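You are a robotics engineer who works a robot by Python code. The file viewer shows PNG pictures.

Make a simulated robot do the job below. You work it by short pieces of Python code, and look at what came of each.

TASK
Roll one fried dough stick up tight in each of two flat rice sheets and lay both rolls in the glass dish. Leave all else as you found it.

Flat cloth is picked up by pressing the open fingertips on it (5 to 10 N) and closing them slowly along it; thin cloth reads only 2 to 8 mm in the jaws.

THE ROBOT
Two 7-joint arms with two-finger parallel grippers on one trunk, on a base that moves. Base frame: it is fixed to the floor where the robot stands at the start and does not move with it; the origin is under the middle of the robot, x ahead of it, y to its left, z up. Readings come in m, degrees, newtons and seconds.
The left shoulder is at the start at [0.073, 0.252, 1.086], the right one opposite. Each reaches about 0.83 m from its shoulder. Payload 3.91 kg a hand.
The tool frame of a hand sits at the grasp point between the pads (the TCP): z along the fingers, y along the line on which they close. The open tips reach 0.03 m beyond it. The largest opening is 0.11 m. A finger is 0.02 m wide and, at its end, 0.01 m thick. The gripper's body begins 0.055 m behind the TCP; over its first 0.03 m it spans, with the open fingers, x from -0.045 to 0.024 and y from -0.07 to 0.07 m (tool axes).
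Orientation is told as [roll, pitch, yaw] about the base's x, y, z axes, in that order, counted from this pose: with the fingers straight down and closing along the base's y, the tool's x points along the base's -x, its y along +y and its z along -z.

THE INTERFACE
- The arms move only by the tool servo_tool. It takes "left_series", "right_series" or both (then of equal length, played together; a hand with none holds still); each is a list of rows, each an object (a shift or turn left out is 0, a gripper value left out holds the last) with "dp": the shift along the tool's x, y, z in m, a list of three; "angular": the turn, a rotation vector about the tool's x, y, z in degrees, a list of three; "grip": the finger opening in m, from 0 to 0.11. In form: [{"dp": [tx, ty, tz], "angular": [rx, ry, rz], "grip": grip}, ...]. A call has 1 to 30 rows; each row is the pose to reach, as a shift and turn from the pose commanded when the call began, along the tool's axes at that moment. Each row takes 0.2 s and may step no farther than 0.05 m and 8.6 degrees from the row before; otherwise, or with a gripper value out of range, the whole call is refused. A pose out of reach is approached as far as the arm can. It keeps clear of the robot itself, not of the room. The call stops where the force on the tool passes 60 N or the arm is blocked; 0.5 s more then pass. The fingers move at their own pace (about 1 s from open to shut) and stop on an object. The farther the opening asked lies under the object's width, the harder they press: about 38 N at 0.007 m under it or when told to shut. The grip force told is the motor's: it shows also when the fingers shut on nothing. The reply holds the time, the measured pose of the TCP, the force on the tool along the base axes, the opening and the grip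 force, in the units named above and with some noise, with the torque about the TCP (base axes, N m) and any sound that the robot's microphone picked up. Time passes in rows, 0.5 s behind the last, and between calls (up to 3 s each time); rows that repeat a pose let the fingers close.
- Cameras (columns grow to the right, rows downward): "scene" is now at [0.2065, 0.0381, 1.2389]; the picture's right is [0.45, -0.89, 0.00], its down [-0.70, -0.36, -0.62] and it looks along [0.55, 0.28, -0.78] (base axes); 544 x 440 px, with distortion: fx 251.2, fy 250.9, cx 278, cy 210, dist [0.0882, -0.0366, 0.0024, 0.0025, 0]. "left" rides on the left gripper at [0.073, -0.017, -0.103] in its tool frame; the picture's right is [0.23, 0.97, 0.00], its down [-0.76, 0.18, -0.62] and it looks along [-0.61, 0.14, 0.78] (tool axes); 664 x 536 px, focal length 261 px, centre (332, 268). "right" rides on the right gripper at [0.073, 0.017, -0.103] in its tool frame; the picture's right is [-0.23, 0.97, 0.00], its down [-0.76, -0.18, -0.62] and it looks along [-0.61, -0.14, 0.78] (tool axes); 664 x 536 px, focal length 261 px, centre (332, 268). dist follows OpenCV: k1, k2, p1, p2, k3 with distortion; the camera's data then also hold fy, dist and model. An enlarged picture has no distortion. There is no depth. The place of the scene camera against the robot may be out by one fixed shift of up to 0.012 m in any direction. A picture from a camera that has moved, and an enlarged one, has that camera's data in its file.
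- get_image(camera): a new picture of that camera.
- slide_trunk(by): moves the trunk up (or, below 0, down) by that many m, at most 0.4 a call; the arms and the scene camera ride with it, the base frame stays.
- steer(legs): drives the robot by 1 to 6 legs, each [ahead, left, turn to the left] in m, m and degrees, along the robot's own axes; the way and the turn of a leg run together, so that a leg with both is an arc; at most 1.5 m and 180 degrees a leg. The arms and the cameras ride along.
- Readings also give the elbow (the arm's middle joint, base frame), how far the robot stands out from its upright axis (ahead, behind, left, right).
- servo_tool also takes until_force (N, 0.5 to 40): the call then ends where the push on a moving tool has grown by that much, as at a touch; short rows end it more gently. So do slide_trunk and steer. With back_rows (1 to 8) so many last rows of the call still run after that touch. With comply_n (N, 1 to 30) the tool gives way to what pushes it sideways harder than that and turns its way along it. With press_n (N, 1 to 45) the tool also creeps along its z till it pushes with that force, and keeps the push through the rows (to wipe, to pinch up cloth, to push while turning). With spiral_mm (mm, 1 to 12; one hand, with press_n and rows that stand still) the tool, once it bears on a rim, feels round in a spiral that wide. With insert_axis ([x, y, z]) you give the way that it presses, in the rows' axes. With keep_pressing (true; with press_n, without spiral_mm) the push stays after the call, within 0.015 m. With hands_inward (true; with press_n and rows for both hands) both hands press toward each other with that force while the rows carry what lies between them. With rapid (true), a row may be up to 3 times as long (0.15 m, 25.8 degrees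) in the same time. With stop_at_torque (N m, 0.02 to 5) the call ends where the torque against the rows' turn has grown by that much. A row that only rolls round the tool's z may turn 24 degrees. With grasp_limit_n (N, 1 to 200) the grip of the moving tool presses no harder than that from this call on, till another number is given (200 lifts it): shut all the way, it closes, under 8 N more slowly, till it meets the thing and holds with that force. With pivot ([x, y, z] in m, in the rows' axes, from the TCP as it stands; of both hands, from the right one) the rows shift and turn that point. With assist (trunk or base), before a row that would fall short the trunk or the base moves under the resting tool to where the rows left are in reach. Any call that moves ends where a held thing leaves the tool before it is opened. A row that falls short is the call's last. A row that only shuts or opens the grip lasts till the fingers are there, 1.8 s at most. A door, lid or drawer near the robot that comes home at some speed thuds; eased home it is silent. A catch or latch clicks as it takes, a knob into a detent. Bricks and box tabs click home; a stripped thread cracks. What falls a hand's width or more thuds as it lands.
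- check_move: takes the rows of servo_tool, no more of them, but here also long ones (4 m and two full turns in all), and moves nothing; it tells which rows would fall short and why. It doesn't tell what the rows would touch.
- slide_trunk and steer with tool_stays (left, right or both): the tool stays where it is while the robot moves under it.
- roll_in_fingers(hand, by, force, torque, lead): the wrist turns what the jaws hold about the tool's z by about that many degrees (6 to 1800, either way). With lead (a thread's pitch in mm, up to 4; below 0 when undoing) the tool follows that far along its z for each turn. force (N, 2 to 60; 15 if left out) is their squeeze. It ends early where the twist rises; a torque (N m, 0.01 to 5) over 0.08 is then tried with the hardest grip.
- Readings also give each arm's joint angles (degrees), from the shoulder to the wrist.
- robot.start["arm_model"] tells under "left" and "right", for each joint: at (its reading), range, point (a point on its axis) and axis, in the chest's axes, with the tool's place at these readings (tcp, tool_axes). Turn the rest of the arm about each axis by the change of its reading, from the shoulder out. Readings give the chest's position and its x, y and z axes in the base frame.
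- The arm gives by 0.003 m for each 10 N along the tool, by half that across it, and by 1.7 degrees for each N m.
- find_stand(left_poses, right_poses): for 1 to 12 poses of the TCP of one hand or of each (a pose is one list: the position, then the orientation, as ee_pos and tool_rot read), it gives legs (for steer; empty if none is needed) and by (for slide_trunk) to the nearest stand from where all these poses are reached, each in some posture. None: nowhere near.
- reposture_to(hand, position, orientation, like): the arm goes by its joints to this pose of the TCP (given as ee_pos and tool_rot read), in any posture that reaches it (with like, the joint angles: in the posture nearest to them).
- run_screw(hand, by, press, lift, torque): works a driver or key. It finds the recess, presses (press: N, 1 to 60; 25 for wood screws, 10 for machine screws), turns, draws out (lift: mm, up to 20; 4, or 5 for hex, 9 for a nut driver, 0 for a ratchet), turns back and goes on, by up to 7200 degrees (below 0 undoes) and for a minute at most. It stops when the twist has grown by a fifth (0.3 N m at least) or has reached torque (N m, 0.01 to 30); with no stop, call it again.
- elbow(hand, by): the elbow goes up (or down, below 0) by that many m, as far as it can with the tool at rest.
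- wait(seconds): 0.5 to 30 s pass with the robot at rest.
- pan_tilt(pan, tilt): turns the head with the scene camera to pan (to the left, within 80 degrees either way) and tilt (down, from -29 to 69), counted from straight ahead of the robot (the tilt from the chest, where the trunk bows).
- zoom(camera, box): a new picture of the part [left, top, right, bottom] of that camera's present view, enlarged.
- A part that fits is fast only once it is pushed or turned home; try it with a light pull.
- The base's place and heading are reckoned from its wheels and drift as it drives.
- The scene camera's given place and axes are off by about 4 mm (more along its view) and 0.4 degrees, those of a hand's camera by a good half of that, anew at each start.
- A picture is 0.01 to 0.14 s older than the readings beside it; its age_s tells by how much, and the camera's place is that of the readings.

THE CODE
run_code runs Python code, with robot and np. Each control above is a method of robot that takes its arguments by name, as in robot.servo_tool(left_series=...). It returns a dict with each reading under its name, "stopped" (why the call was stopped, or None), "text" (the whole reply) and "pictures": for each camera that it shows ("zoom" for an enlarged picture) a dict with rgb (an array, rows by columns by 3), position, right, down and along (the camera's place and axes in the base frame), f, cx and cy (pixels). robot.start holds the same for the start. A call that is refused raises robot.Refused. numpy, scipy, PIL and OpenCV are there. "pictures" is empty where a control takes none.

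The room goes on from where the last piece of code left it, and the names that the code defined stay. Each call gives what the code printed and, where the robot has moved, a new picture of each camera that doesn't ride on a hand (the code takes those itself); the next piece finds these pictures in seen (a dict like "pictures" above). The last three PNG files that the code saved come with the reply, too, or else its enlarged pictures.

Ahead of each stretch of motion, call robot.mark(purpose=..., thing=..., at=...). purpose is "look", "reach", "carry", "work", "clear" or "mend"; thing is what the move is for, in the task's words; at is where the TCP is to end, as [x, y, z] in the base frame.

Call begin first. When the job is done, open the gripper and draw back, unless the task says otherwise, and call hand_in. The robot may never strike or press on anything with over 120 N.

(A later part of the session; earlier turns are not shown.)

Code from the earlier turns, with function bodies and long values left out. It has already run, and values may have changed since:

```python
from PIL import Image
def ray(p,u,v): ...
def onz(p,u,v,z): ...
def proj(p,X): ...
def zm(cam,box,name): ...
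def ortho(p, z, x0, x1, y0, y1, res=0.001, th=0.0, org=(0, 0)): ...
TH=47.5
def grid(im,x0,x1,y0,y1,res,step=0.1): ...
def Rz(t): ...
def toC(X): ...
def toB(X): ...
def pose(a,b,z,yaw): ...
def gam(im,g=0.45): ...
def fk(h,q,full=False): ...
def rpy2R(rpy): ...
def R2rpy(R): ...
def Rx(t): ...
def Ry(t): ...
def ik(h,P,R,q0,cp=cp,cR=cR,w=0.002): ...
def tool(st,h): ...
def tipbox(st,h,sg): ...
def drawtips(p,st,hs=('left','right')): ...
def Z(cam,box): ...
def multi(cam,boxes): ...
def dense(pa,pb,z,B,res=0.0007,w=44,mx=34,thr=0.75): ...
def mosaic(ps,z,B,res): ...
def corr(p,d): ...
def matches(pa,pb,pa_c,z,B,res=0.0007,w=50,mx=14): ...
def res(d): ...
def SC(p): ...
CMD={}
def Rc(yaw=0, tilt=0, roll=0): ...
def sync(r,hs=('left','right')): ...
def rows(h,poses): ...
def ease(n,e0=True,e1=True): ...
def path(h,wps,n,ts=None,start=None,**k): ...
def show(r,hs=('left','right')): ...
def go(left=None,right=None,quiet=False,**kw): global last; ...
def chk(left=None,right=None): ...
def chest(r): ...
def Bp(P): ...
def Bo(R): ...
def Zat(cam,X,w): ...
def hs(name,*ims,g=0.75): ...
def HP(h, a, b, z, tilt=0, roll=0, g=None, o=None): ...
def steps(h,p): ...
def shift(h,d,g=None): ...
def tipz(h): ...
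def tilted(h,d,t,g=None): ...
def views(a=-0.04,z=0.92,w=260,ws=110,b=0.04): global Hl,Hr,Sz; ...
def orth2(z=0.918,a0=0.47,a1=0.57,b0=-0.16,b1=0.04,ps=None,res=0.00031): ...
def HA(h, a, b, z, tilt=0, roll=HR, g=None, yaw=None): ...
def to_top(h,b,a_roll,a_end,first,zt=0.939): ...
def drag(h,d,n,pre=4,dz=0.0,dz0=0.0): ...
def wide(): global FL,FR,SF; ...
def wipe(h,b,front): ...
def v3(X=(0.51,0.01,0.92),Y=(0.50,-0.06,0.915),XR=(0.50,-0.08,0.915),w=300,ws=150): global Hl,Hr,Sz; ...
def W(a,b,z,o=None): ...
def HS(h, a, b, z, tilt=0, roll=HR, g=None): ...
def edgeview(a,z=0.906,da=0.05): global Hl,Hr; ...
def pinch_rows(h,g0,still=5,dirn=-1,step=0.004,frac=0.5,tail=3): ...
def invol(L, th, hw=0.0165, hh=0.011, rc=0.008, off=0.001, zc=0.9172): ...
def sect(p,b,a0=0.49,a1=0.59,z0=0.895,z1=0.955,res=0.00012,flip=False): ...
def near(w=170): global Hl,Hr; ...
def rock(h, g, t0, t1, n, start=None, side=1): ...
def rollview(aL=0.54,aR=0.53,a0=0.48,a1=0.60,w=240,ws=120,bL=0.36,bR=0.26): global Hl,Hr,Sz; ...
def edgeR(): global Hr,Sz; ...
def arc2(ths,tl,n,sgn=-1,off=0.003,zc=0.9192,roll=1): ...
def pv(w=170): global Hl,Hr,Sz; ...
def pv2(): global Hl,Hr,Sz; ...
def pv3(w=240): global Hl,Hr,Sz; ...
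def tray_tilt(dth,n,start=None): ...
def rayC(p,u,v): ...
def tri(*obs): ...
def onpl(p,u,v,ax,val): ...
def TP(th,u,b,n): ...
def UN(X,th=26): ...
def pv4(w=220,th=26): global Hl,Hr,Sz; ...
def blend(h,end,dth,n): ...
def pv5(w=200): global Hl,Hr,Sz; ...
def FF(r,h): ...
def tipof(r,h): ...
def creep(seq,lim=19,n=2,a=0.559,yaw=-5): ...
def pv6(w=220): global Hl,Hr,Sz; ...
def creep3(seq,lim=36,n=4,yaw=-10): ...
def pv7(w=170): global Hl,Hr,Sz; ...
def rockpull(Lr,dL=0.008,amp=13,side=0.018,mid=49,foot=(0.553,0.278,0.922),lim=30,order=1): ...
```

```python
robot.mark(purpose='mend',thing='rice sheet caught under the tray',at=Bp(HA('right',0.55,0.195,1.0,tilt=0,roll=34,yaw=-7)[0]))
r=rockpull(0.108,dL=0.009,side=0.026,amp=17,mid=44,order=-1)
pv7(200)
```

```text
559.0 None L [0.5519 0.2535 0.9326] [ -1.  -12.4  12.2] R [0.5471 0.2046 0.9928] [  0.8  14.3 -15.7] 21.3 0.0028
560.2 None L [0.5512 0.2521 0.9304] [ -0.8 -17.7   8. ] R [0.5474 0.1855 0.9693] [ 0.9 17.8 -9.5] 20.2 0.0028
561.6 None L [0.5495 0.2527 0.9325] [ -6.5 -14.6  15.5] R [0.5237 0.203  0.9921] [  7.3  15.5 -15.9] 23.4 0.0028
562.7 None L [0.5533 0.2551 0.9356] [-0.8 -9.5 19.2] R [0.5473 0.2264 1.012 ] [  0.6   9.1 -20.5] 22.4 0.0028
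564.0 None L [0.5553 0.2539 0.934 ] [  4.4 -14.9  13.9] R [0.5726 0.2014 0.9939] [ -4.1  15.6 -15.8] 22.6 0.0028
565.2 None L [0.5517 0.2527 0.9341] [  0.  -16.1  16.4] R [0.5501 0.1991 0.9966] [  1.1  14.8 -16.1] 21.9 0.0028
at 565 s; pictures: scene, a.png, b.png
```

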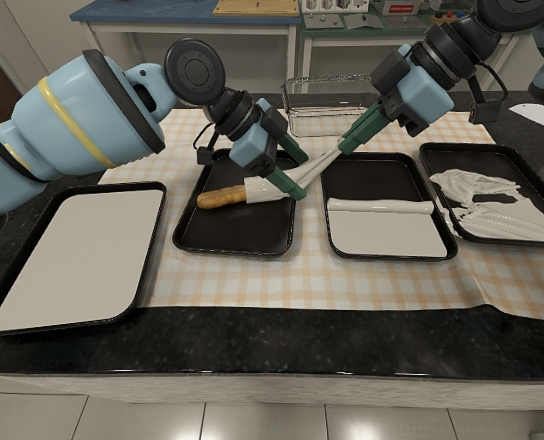

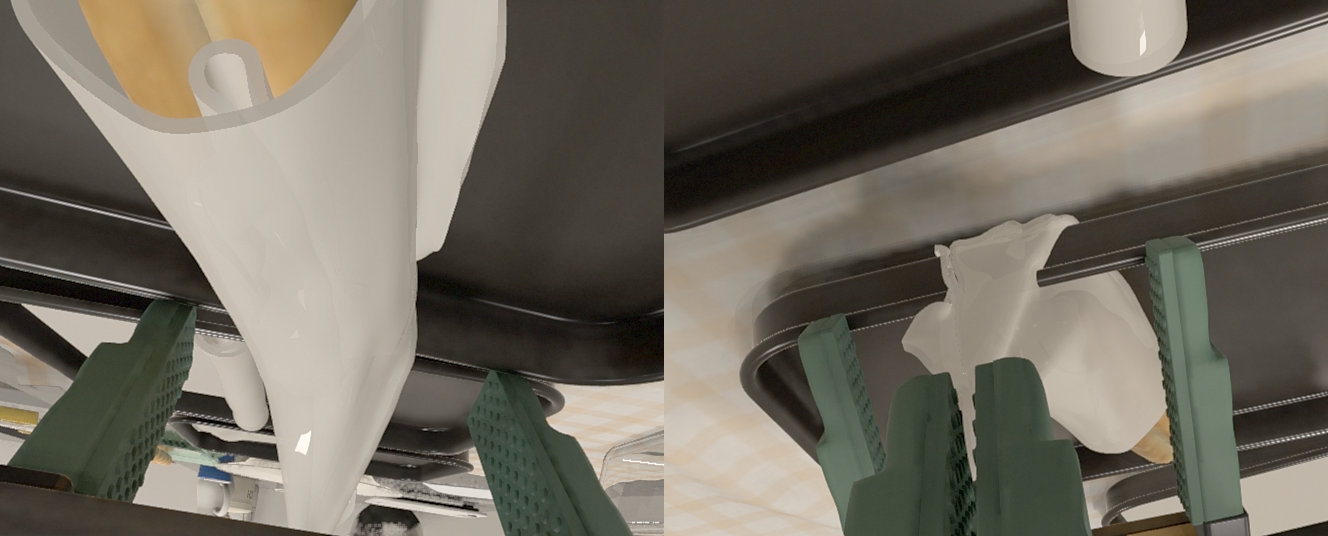

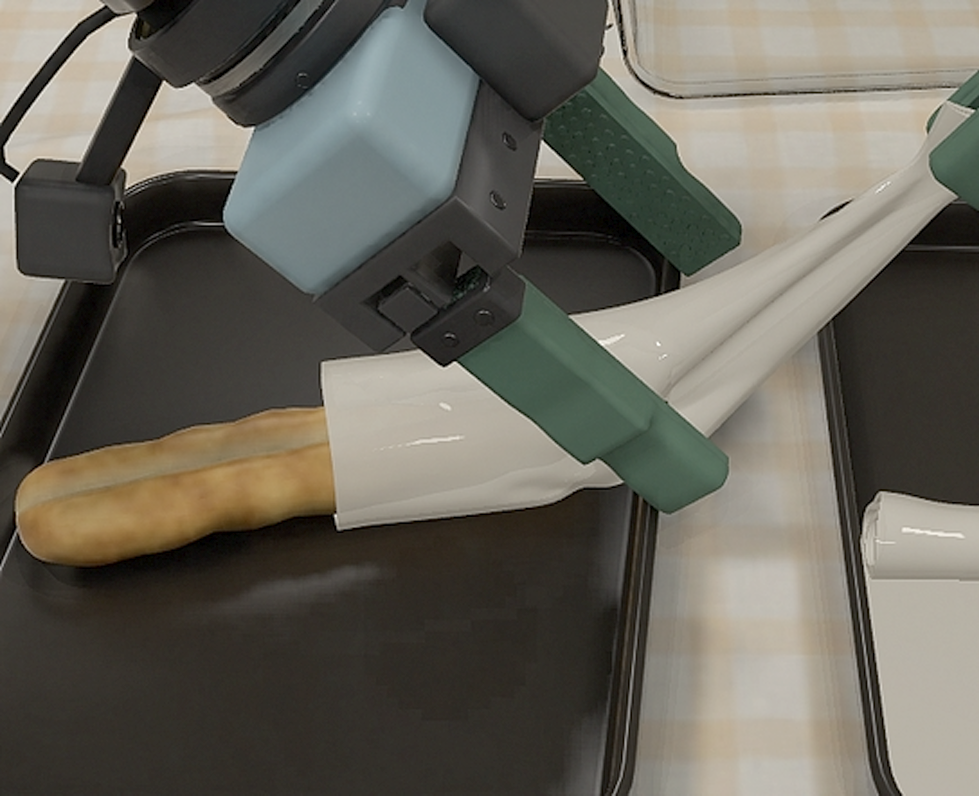

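```python
def sweep(seq,foot=(0.553,0.278,0.922),lim=32,n=5):
    out=[]
    for Lr,th,da in seq:
        l=np.sqrt(Lr**2-da**2);t=np.radians(th)
        out.append((foot[0]+da-0.003,foot[1]-l*np.cos(t),foot[2]+l*np.sin(t),34))
    return creep3(out,lim=lim,yaw=-7,n=n)
robot.mark(purpose='mend',thing='rice sheet caught under the tray',at=Bp(HA('right',0.55,0.19,1.005,tilt=0,roll=34,yaw=-7)[0]))
r=sweep([(0.121,30,0),(0.121,15,0),(0.122,30,0.03),(0.123,55,0.02),(0.124,70,0),(0.125,55,-0.03),(0.126,42,0)])
pv7(200)
```

```text
566.5 None L [0.5518 0.2512 0.9309] [ -0.4 -20.4  12. ] R [0.5458 0.1808 0.9774] [  2.1  20.4 -11.9] 23.7 0.0028
568.0 None L [0.554  0.2602 0.9242] [-0.6 -0.1  0. ] R [0.5491 0.1602 0.956 ] [-0.6 -0.3 -0.7] 1.0 0.0028
569.3 None L [0.5538 0.26   0.9243] [-0.1  0.1  0.2] R [0.5797 0.1758 0.9807] [-0.2  0.5 -2.1] 2.2 0.0028
570.6 None L [0.5537 0.2606 0.9265] [-0.9  1.   4.6] R [0.5689 0.2067 1.0197] [ 0.3  0.1 -4.7] 4.7 0.0028
572.0 None L [0.5525 0.2608 0.9318] [-3.4  3.8 15.3] R [0.5489 0.2347 1.0341] [  3.2  -3.7 -11.7] 12.7 0.003
573.4 None L [0.5528 0.2602 0.9281] [-2.1  0.1  5.2] R [0.519  0.2073 1.0213] [ 1.3  0.4 -4.9] 5.1 0.003
575.2 None L [0.5542 0.2599 0.9257] [ 0.3  1.1 -0.7] R [0.5492 0.1841 1.0066] [-0.1  0.7 -2.1] 2.2 0.003
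at 579 s; pictures: scene, a.png, b.png
```

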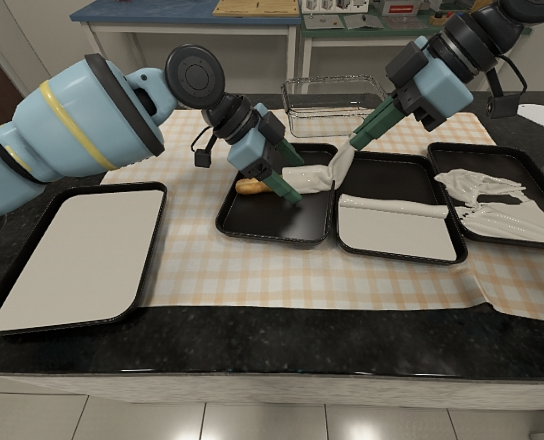

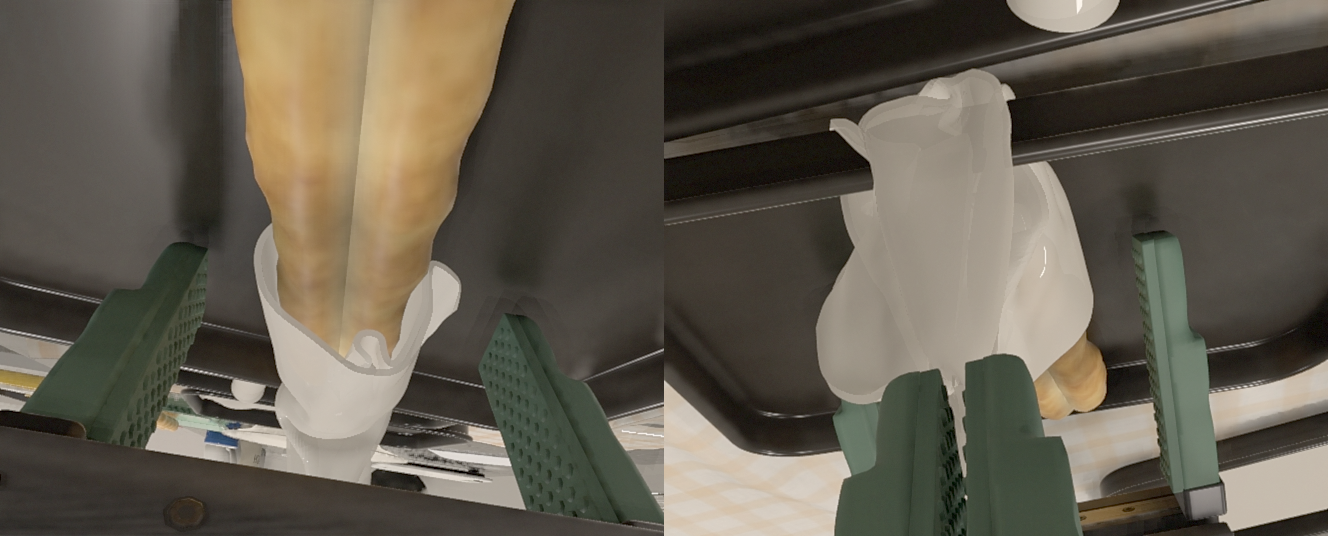

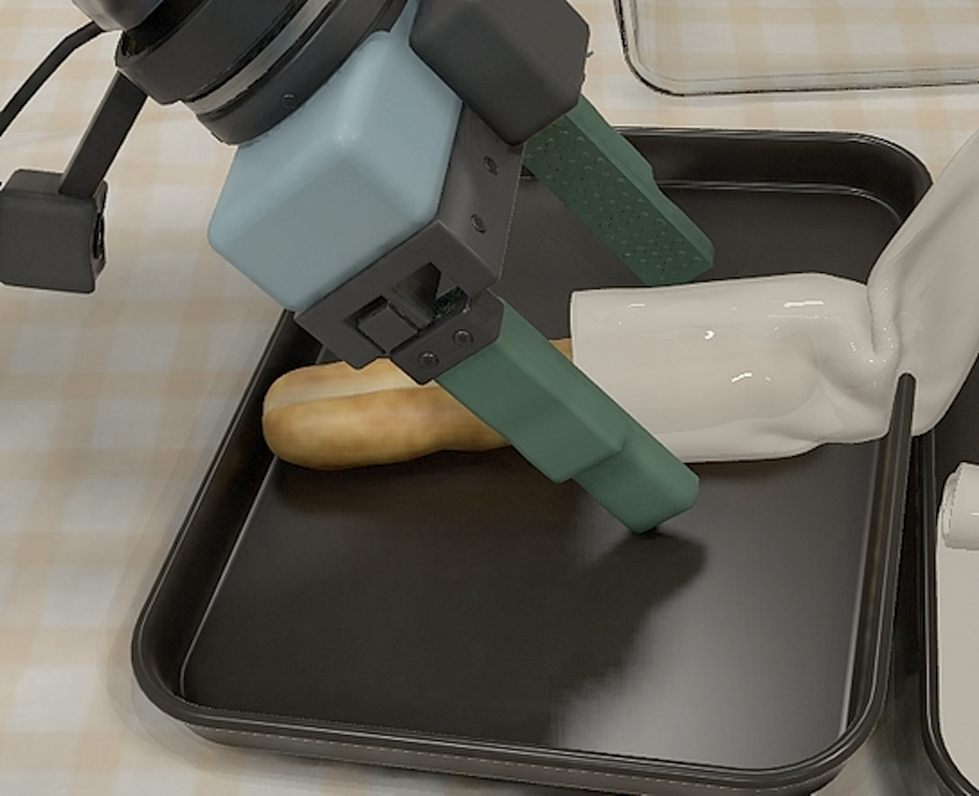

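```python
Sz=Zat('scene',(0.52,0.2,0.915),260)
B2=(0.36,0.70,-0.02,0.50)
Image.fromarray(grid(gam(ortho(Sz,0.919,*B2,0.0005,TH),0.7),*B2,0.0005,0.02)).save('o.png')
Hz=Zat('right',(0.553,0.205,0.917),130);Hy=Zat('left',(0.555,0.225,0.915),200);hs('a.png',Hy,Hz,g=0.7)
```

```text
at 582 s; pictures: o.png, a.png
```

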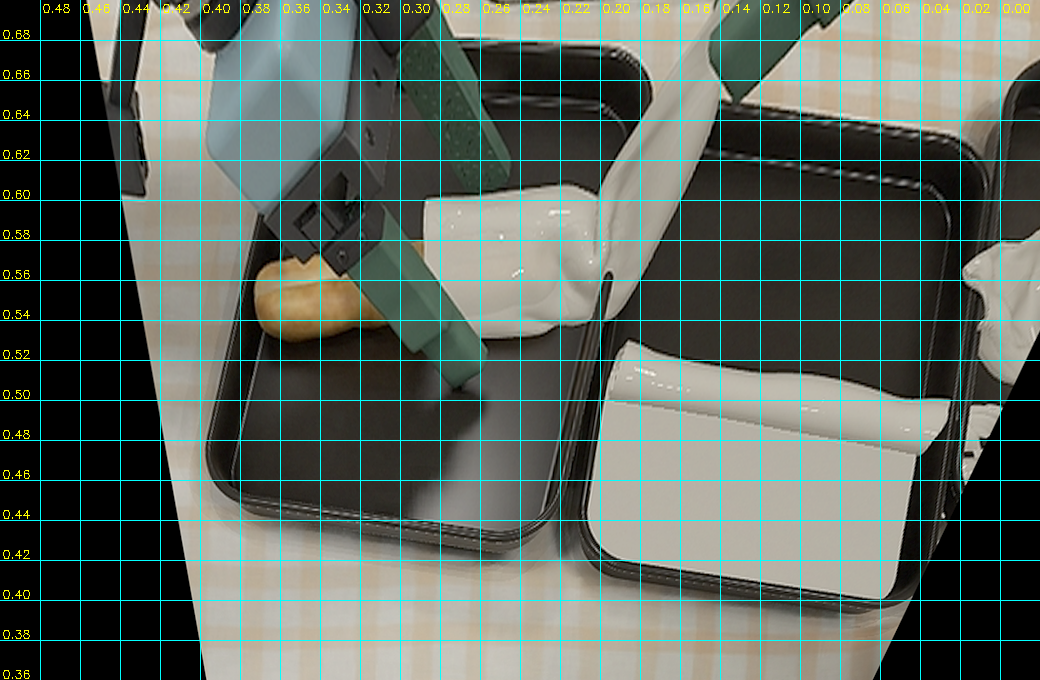

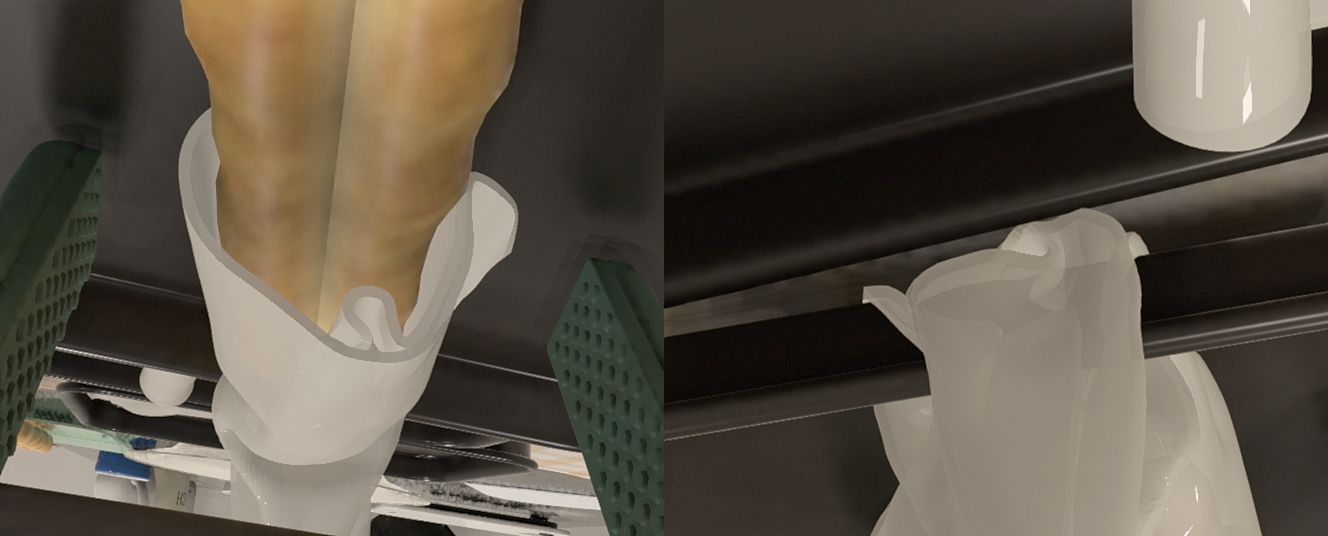

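```python
wL=[HA('left',0.553,0.295,0.927,tilt=0,roll=24,yaw=-5),HA('left',0.552,0.338,0.915,tilt=0,roll=5,yaw=-3),HA('left',0.552,0.39,0.9135,tilt=0,roll=3,yaw=-3),HA('left',0.552,0.443,0.9135,tilt=0,roll=3,yaw=-3)]
L=path('left',wL,26,ts=[0,5,11,18,26])
P0,R0,_=CMD['right'];tip0=P0+0.03*R0[:,2]
Rr=[]
for P,R,_ in L:
    bt=(P+0.03*R[:,2])[1];d=np.clip(bt-0.352,0,None)
    Rr.append((P0+np.array([0,d*0.93,-0.003*min(1,d/0.03)]),R0,None))
print(steps('left',L),steps('right',Rr));chk(left=L,right=Rr)
robot.mark(purpose='mend',thing='tray, back to the left',at=Bp(L[-1][0]))
r=go(left=L,right=Rr)
Sz=Zat('scene',(0.52,0.33,0.915),260)
B2=(0.36,0.70,0.1,0.60)
Image.fromarray(grid(gam(ortho(Sz,0.919,*B2,0.0005,TH),0.7),*B2,0.0005,0.02)).save('o.png')
Hz=Zat('right',(0.553,0.285,0.917),150);Hy=Zat('left',(0.555,0.38,0.915),330);hs('a.png',Hy,Hz,g=0.7)
```

```text
(np.float64(0.010492468572209463), np.float64(5.524213582073937)) (np.float64(0.009957525414504688), np.float64(0.0))
every row is in reach
t 587.7 stopped: None ["left joints allow a turn about the tool's z of: [140.0, -200.0]", "right joints allow a turn about the tool's z of: [200.0, -150.0]", 'stops so far: 1, the hardest at 82 N']
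  left P [0.5509 0.4461 0.9453] tip [0.5508 0.4444 0.9153] z [-0.003  -0.054  -0.9985] F [0.7 0.4 0. ] T [-0.01  0.01 -0.03] gap 0.081 0.0 q [124.  31. -87.  91.  95. -92. -33.]
  right P [0.5473 0.2509 1.0281] tip [0.5493 0.2677 1.0033] z [ 0.0669  0.5595 -0.8261] F [ 0.6 -0.  -2.3] T [-0.02  0.02  0.  ] gap 0.003 37.8 q [120.  32. -72.  94. 103. -76. -22.]
at 588 s; pictures: scene, o.png, a.png
```

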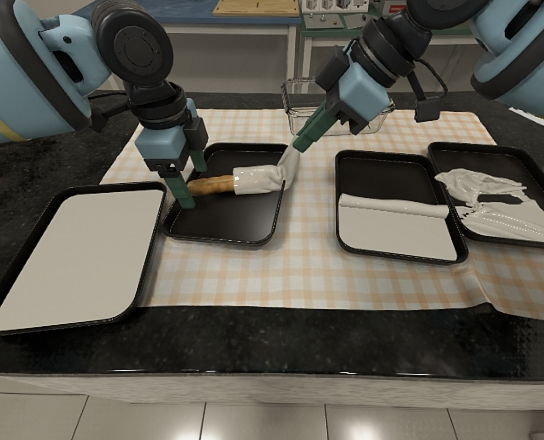

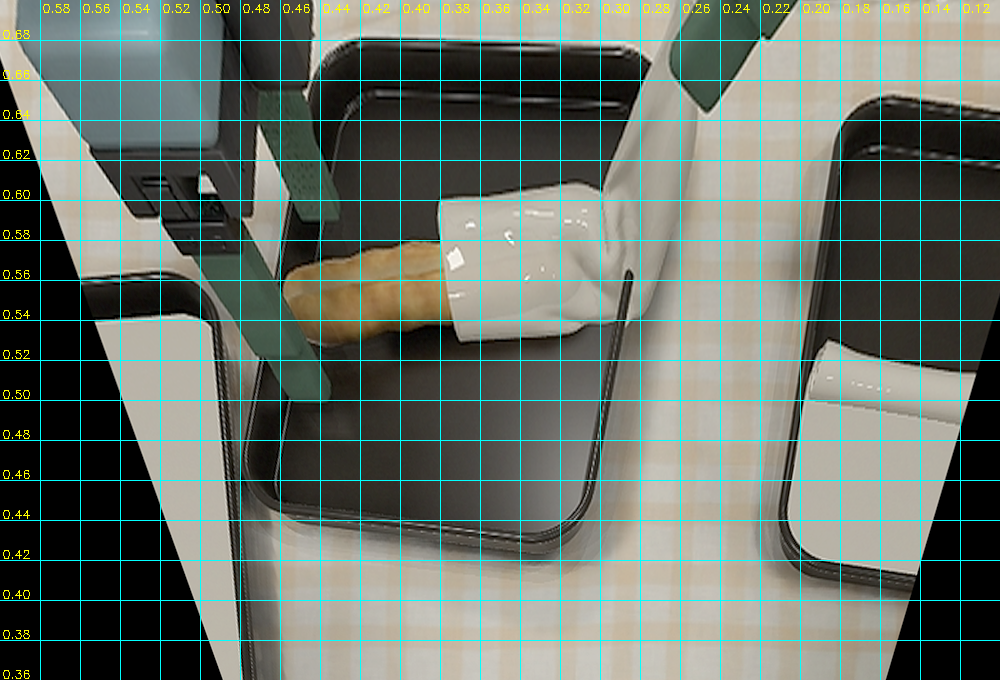

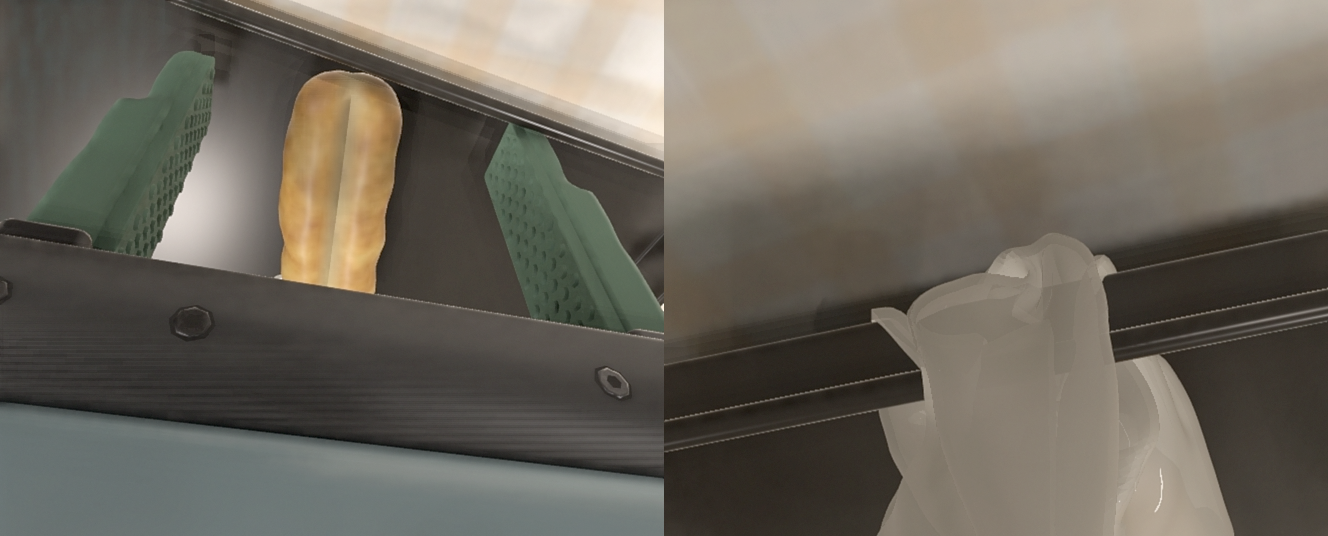

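```python
pR=HA('right',0.553,0.230,0.968,tilt=0,roll=34,yaw=-7)
wL=[HA('left',0.553,0.43,0.95,tilt=0,roll=8,yaw=-4),HA('left',0.556,0.34,0.966,tilt=0,roll=28,yaw=-7),HA('left',0.556,0.275,0.945,tilt=0,roll=40,yaw=-8),HA('left',0.556,0.263,0.926,tilt=0,roll=40,yaw=-8)]
L=path('left',wL,22);Rr=path('right',[pR],10);Rr+=[Rr[-1]]*12
print(steps('left',L),steps('right',Rr));chk(left=L,right=Rr)
robot.mark(purpose='mend',thing='tray rim, to brace it',at=Bp(L[-1][0]))
r=go(left=L,right=Rr);pv7(200)
```

```text
(np.float64(0.014456552318805792), np.float64(3.3784208704034735)) (np.float64(0.007265218294064972), np.float64(4.701172838319987e-30))
every row is in reach
t 593.1 stopped: None ["left joints allow a turn about the tool's z of: [130.0, -240.0]", "right joints allow a turn about the tool's z of: [200.0, -140.0]", 'stops so far: 1, the hardest at 82 N']
  left P [0.559  0.2828 0.9501] tip [0.5565 0.2637 0.9271] z [-0.0856 -0.6358 -0.7671] F [ 0.4 -1.4  1.5] T [-0.02 -0.02 -0.03] gap 0.081 0.1 q [113.  20. -75.  81. 106. -69. -42.]
  right P [0.5503 0.2134 0.9901] tip [0.5523 0.2302 0.9654] z [ 0.0653  0.5626 -0.8241] F [-0.6  0.3 -0.7] T [ 0.    0.01 -0.01] gap 0.003 38.0 q [116.  38. -72.  96. 103. -74. -27.]
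at 593 s; pictures: scene, a.png, b.png
```

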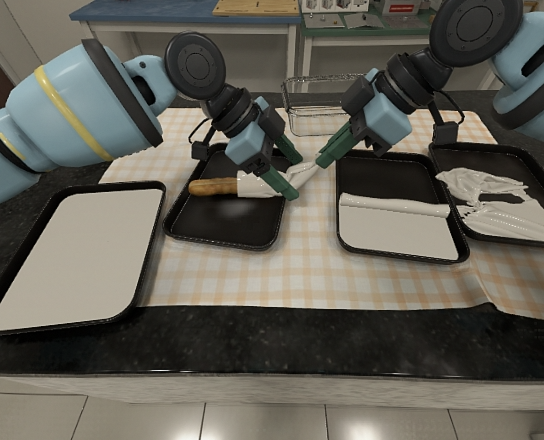

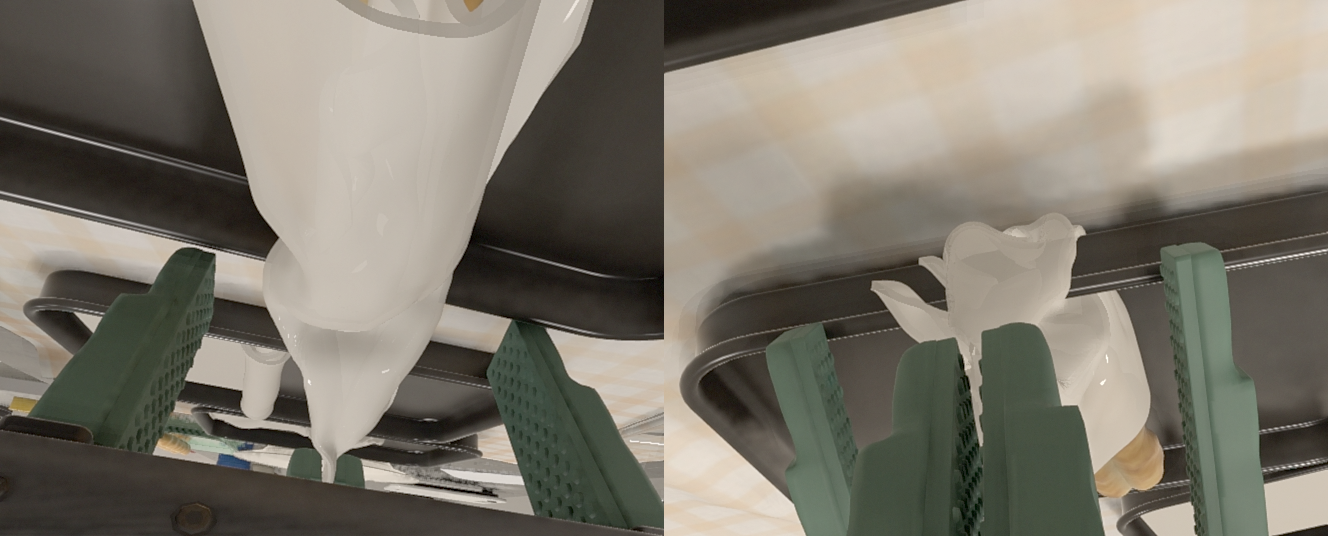

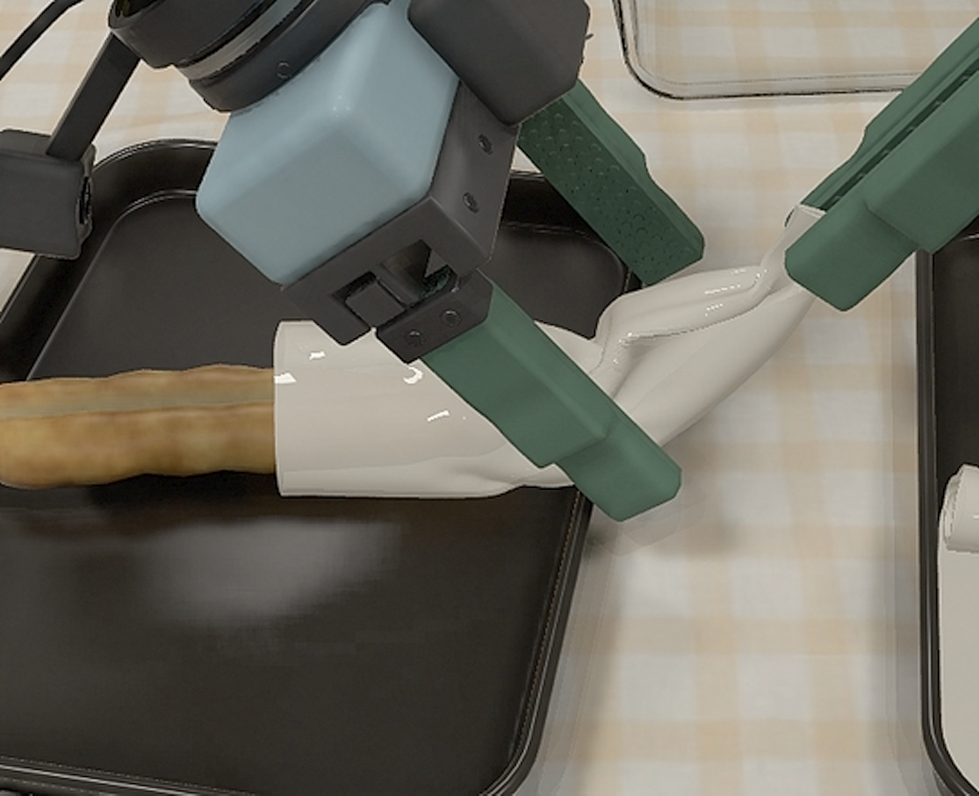

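```python
pL=HA('left',0.556,0.2615,0.9195,tilt=0,roll=40,yaw=-8)
robot.mark(purpose='mend',thing='rice sheet caught under the tray',at=Bp(HA('right',0.55,0.23,1.02,tilt=0,roll=34,yaw=-7)[0]))
pR=HA('right',0.553,0.262,0.992,tilt=0,roll=34,yaw=-7)
L=path('left',[pL],4);L+=[L[-1]]*3;Rr=path('right',[pR],7);chk(left=L,right=Rr)
r=go(left=L,right=Rr)
r=sweep([(0.092,72,0),(0.104,62,0)],foot=(0.556,0.278,0.922))
pv7(200)
```

```text
every row is in reach
t 594.9 stopped: None ["left joints allow a turn about the tool's z of: [130.0, -240.0]", "right joints allow a turn about the tool's z of: [200.0, -150.0]", 'stops so far: 1, the hardest at 82 N']
  left P [0.5595 0.2802 0.9437] tip [0.557  0.2611 0.9207] z [-0.0838 -0.636  -0.7671] F [-0.3 -1.5  1.9] T [-0.07 -0.09 -0.06] gap 0.081 0.3 q [112.  20. -76.  81. 105. -68. -42.]
  right P [0.5486 0.2453 1.0154] tip [0.5506 0.262  0.9906] z [ 0.0668  0.5581 -0.8271] F [-0.  -0.3 -3. ] T [-0.04  0.    0.02] gap 0.003 38.8 q [118.  33. -72.  94. 102. -75. -23.]
596.3 None L [0.557  0.2611 0.9231] [-0.1 -2.7  6.7] R [0.5516 0.2501 1.0064] [ 1.5  2.6 -7.4] 8.0 0.003
597.8 None L [0.5557 0.2603 0.9261] [-0.3 -6.9 10.6] R [0.5523 0.2319 1.0105] [  0.7   6.6 -12.3] 14.0 0.003
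at 598 s; pictures: scene, a.png, b.png
```

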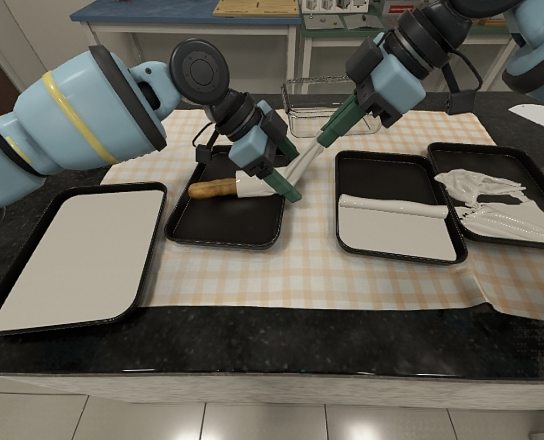

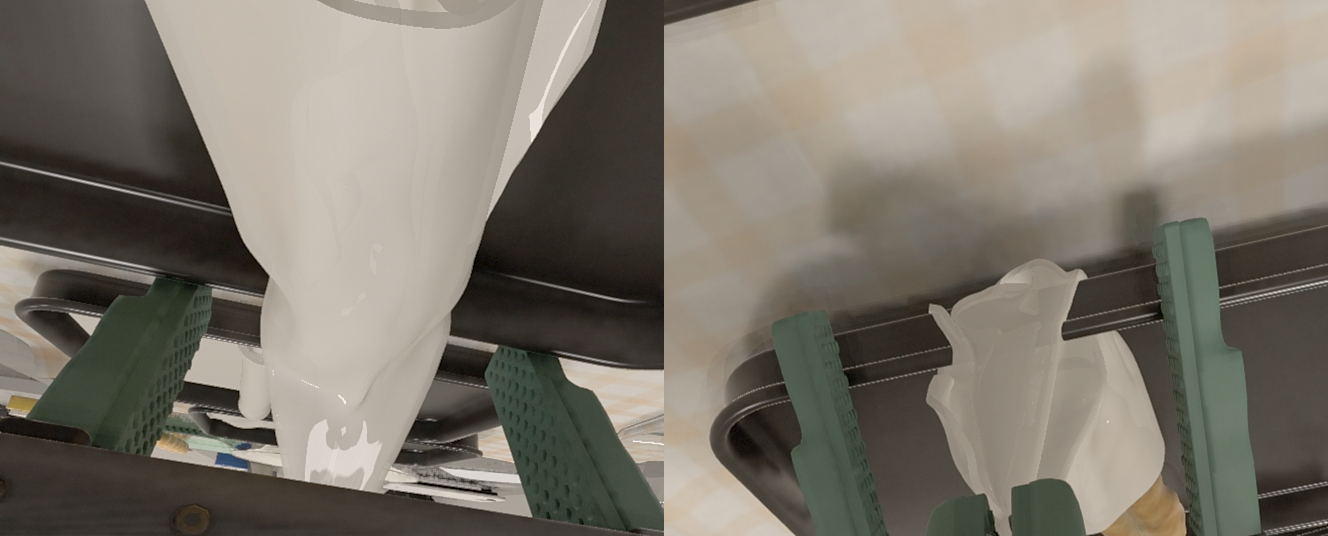

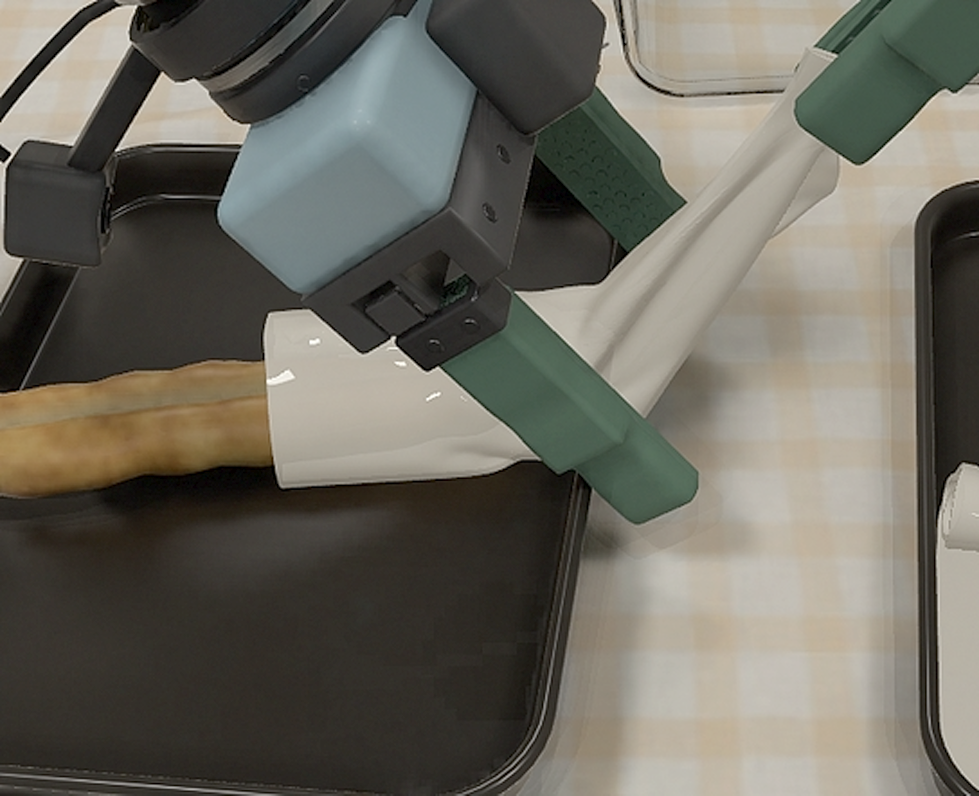

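```python
def creep3(seq,lim=36,n=4,yaw=-10,low=6):
    for a,b,z,ro in seq:
        pR=HA('right',a,b,z,tilt=0,roll=ro,yaw=yaw)
        r=go(right=path('right',[pR],n),quiet=True)
        F=FF(r,'right')
        print(r['time'],r['stopped'],'L',tipof(r,'left'),FF(r,'left'),'R',tipof(r,'right'),F,round(float(np.linalg.norm(F)),1),r['right_finger_gap'])
        if r['stopped'] or np.linalg.norm(F)>lim or np.linalg.norm(F)<low or r['right_finger_gap']<0.0012: break
    return r
FT=(0.556,0.281,0.924)
robot.mark(purpose='mend',thing='rice sheet caught under the tray',at=Bp(HA('right',0.55,0.19,1.01,tilt=0,roll=34,yaw=-7)[0]))
r=sweep([(0.114,45,0),(0.118,31,0),(0.120,42,-0.03),(0.121,60,0),(0.123,42,0.03),(0.125,32,0),(0.127,46,0)],foot=FT)
pv7(200)
```

```text
599.0 None L [0.5534 0.2556 0.9272] [ -0.4 -14.6  11.2] R [0.5509 0.2055 0.9986] [  0.   13.4 -13.6] 19.1 0.003
600.3 None L [0.5547 0.2526 0.9263] [  0.3 -18.4   8.4] R [0.5511 0.1866 0.9814] [  1.3  18.8 -11.5] 22.1 0.003
601.7 None L [0.5516 0.2527 0.9277] [ -7.2 -17.2  12.9] R [0.5228 0.2    0.9969] [  6.3  16.9 -14.1] 22.9 0.003
603.0 None L [0.5552 0.2571 0.9293] [ -0.6 -11.2  16.6] R [0.5522 0.224  1.0195] [  1.1  11.3 -18.3] 21.5 0.003
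604.8 None L [0.5567 0.2564 0.927 ] [  3.7 -14.9  11.3] R [0.5785 0.198  0.9976] [ -3.5  15.8 -12.8] 20.6 0.003
606.5 None L [0.5531 0.2525 0.9264] [ -1.9 -19.4  11. ] R [0.5512 0.1816 0.9845] [  1.7  20.  -12.5] 23.6 0.003
608.0 None L [0.5545 0.2557 0.9277] [ -3.  -12.5  14.4] R [0.5515 0.199  1.0095] [  1.8  14.6 -15.4] 21.3 0.003
at 612 s; pictures: scene, a.png, b.png
```

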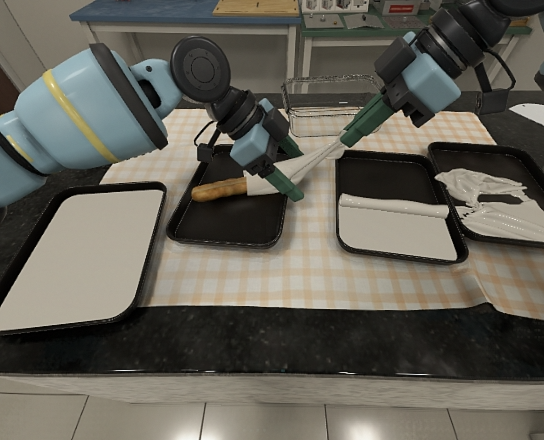

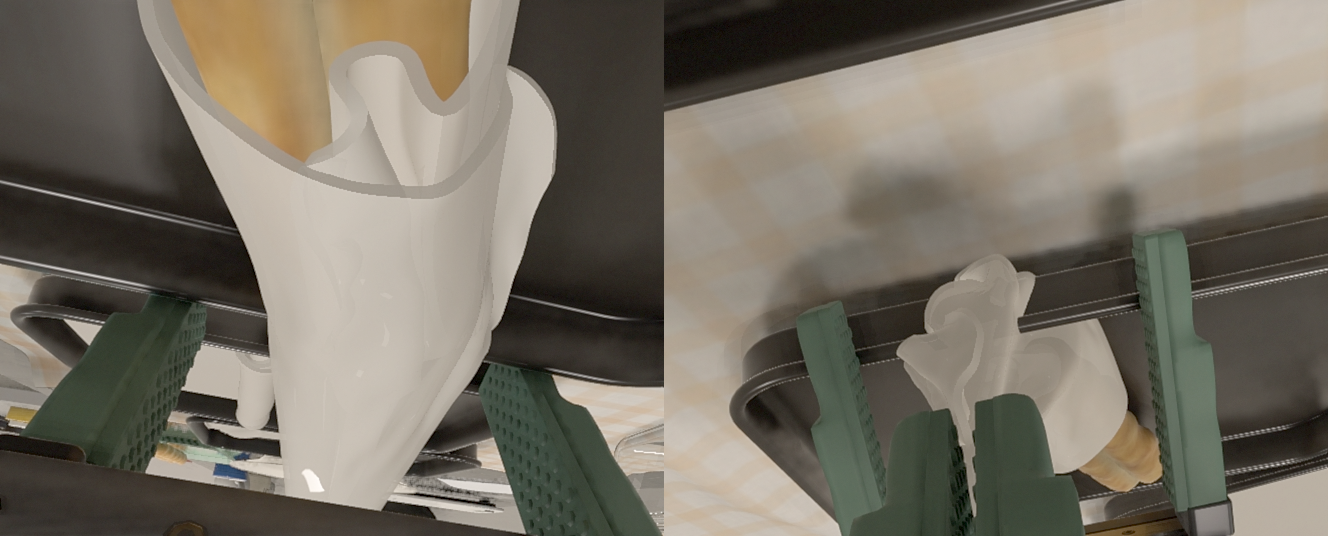

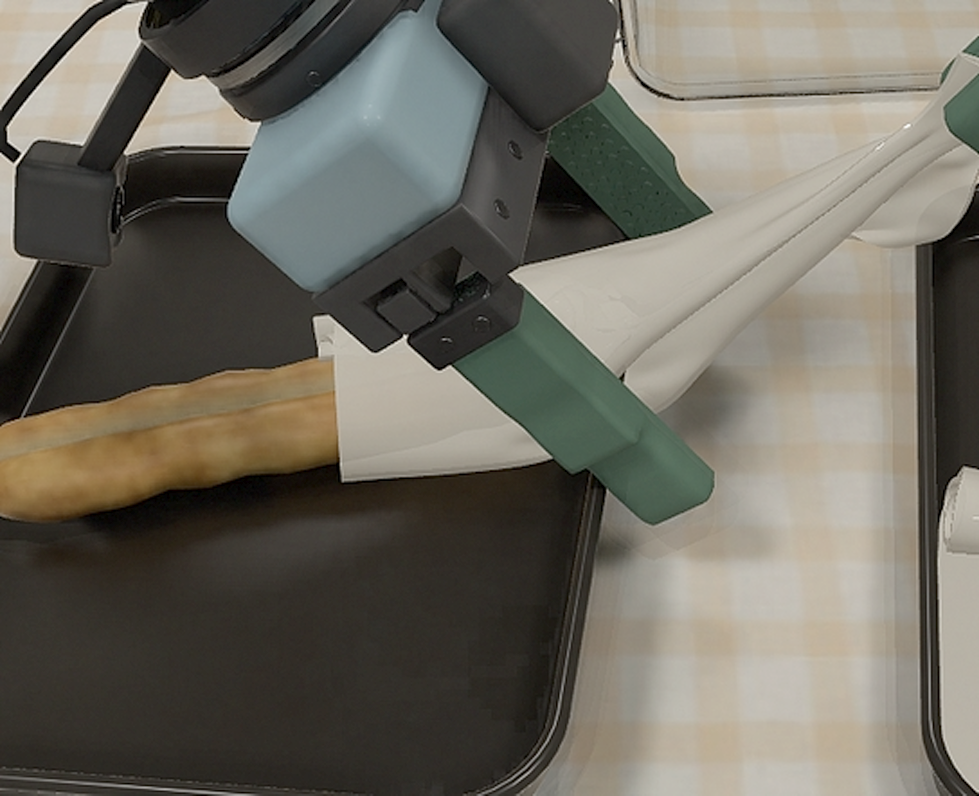

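```python
robot.mark(purpose='mend',thing='rice sheet caught under the tray',at=Bp(HA('right',0.55,0.185,1.02,tilt=0,roll=34,yaw=-7)[0]))
r=sweep([(0.130,62,0),(0.132,45,0.035),(0.133,31,0),(0.134,45,-0.035),(0.136,58,0),(0.138,44,0)],foot=FT)
pv7(170)
```

```text
613.2 None L [0.5557 0.2577 0.9294] [-2.6 -9.7 17.3] R [0.5535 0.2231 1.0298] [  2.1   9.7 -18.5] 21.0 0.003
614.7 None L [0.5566 0.2566 0.9278] [  3.  -13.9  13.4] R [0.5852 0.1971 1.0067] [ -4.3  13.  -14.4] 19.9 0.003
616.3 None L [0.5537 0.2534 0.9263] [ -3.  -18.1  10. ] R [0.551  0.1751 0.9877] [  3.8  18.1 -11.8] 21.9 0.0029
617.7 None L [0.5522 0.2536 0.929 ] [ -8.3 -15.5  16.2] R [0.5189 0.1947 1.0098] [  8.5  15.9 -16.4] 24.4 0.0029
619.4 None L [0.5555 0.257  0.9304] [ -1.8 -11.   19.6] R [0.5519 0.2131 1.0284] [  1.4  11.8 -20.8] 24.0 0.0029
620.9 None L [0.5546 0.2535 0.9298] [ -1.3 -16.9  16.2] R [0.5509 0.1898 1.0131] [  1.1  17.3 -16.8] 24.1 0.0029
at 623 s; pictures: scene, a.png, b.png
```

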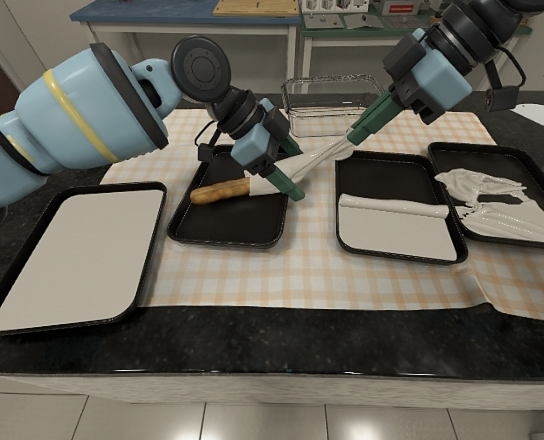

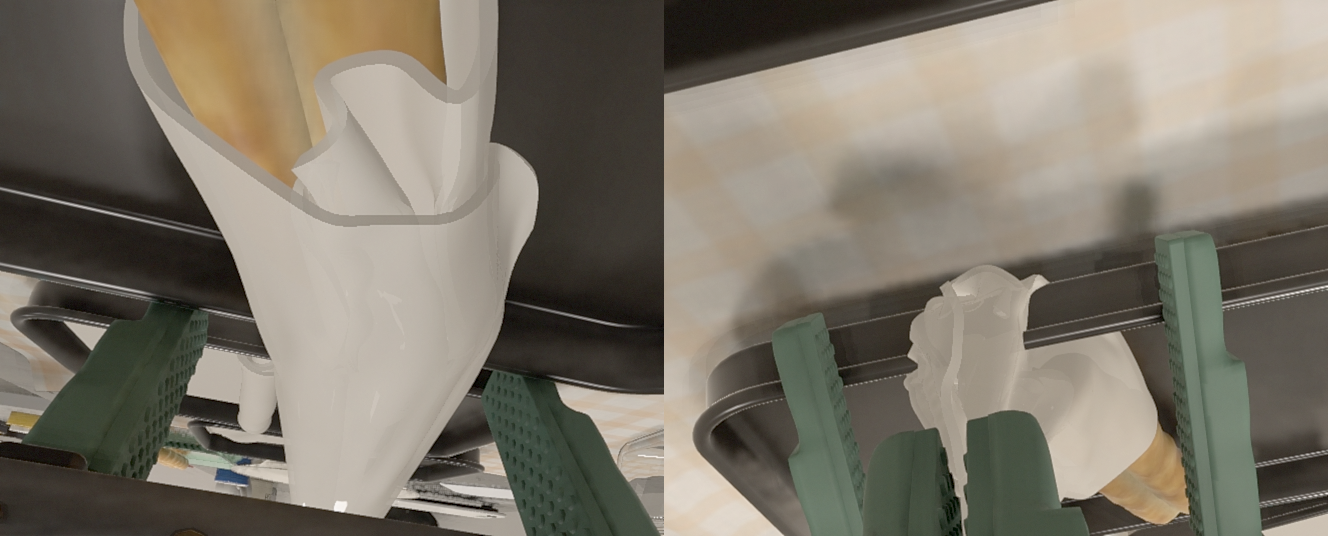

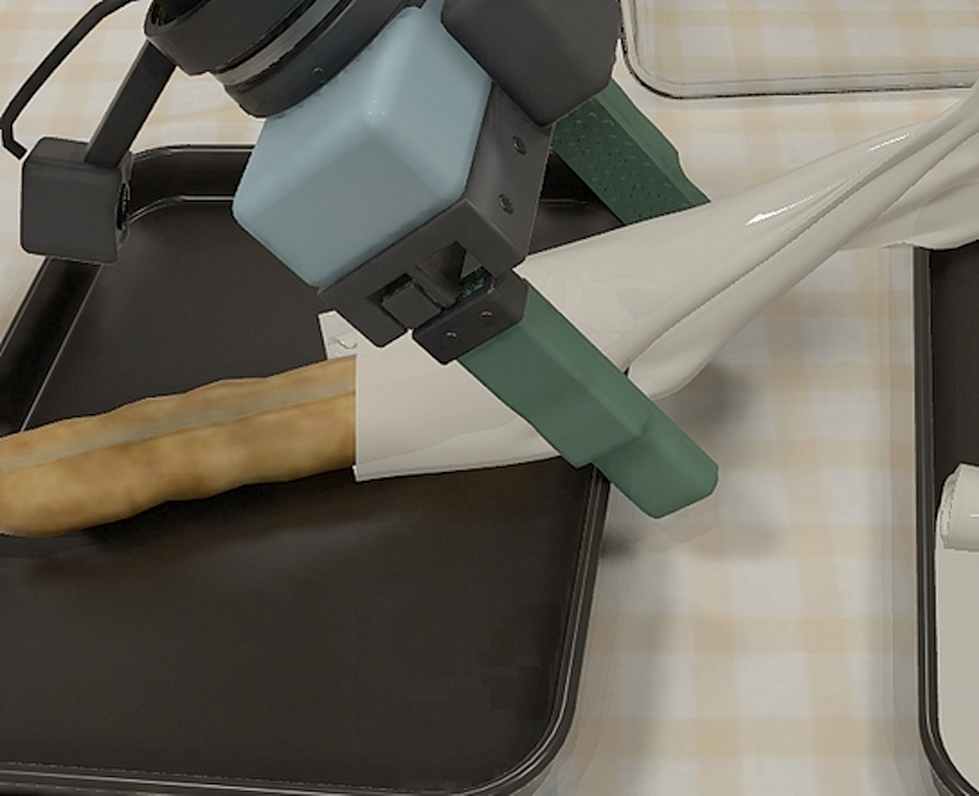

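```python
robot.mark(purpose='mend',thing='rice sheet caught under the tray',at=Bp(HA('right',0.55,0.18,1.03,tilt=0,roll=34,yaw=-7)[0]))
r=sweep([(0.141,45,0.045),(0.142,64,0.01),(0.143,50,-0.04),(0.144,32,0),(0.146,45,0.04),(0.147,52,0)],foot=FT,lim=33)
pv7(170)
```

```text
624.1 None L [0.5574 0.2569 0.9275] [  3.5 -14.4  14.1] R [0.593  0.1926 1.0106] [ -4.  15. -16.] 22.3 0.0029
625.7 None L [0.557  0.2589 0.9296] [-0.1 -7.7 16.1] R [0.5614 0.2212 1.042 ] [  2.4   8.6 -18.8] 20.8 0.0029
627.3 None L [0.5535 0.2563 0.9277] [ -6.4 -10.5  12.5] R [0.5129 0.1965 1.0239] [  6.2  10.4 -13.4] 18.1 0.0029
629.0 None L [0.5549 0.2568 0.9247] [ -0.1 -14.2   7.1] R [0.5508 0.1654 0.9969] [ 0.1 13.1 -8. ] 15.3 0.0029
630.6 None L [0.5565 0.258  0.9255] [  2.6 -10.4   8.4] R [0.5896 0.1856 1.0188] [ -3.    9.8 -10.6] 14.7 0.0029
632.3 None L [0.5562 0.257  0.9266] [ -2.  -10.   12.3] R [0.5524 0.1928 1.0339] [  1.9   9.2 -13.6] 16.5 0.0029
at 632 s; pictures: scene, a.png, b.png
```

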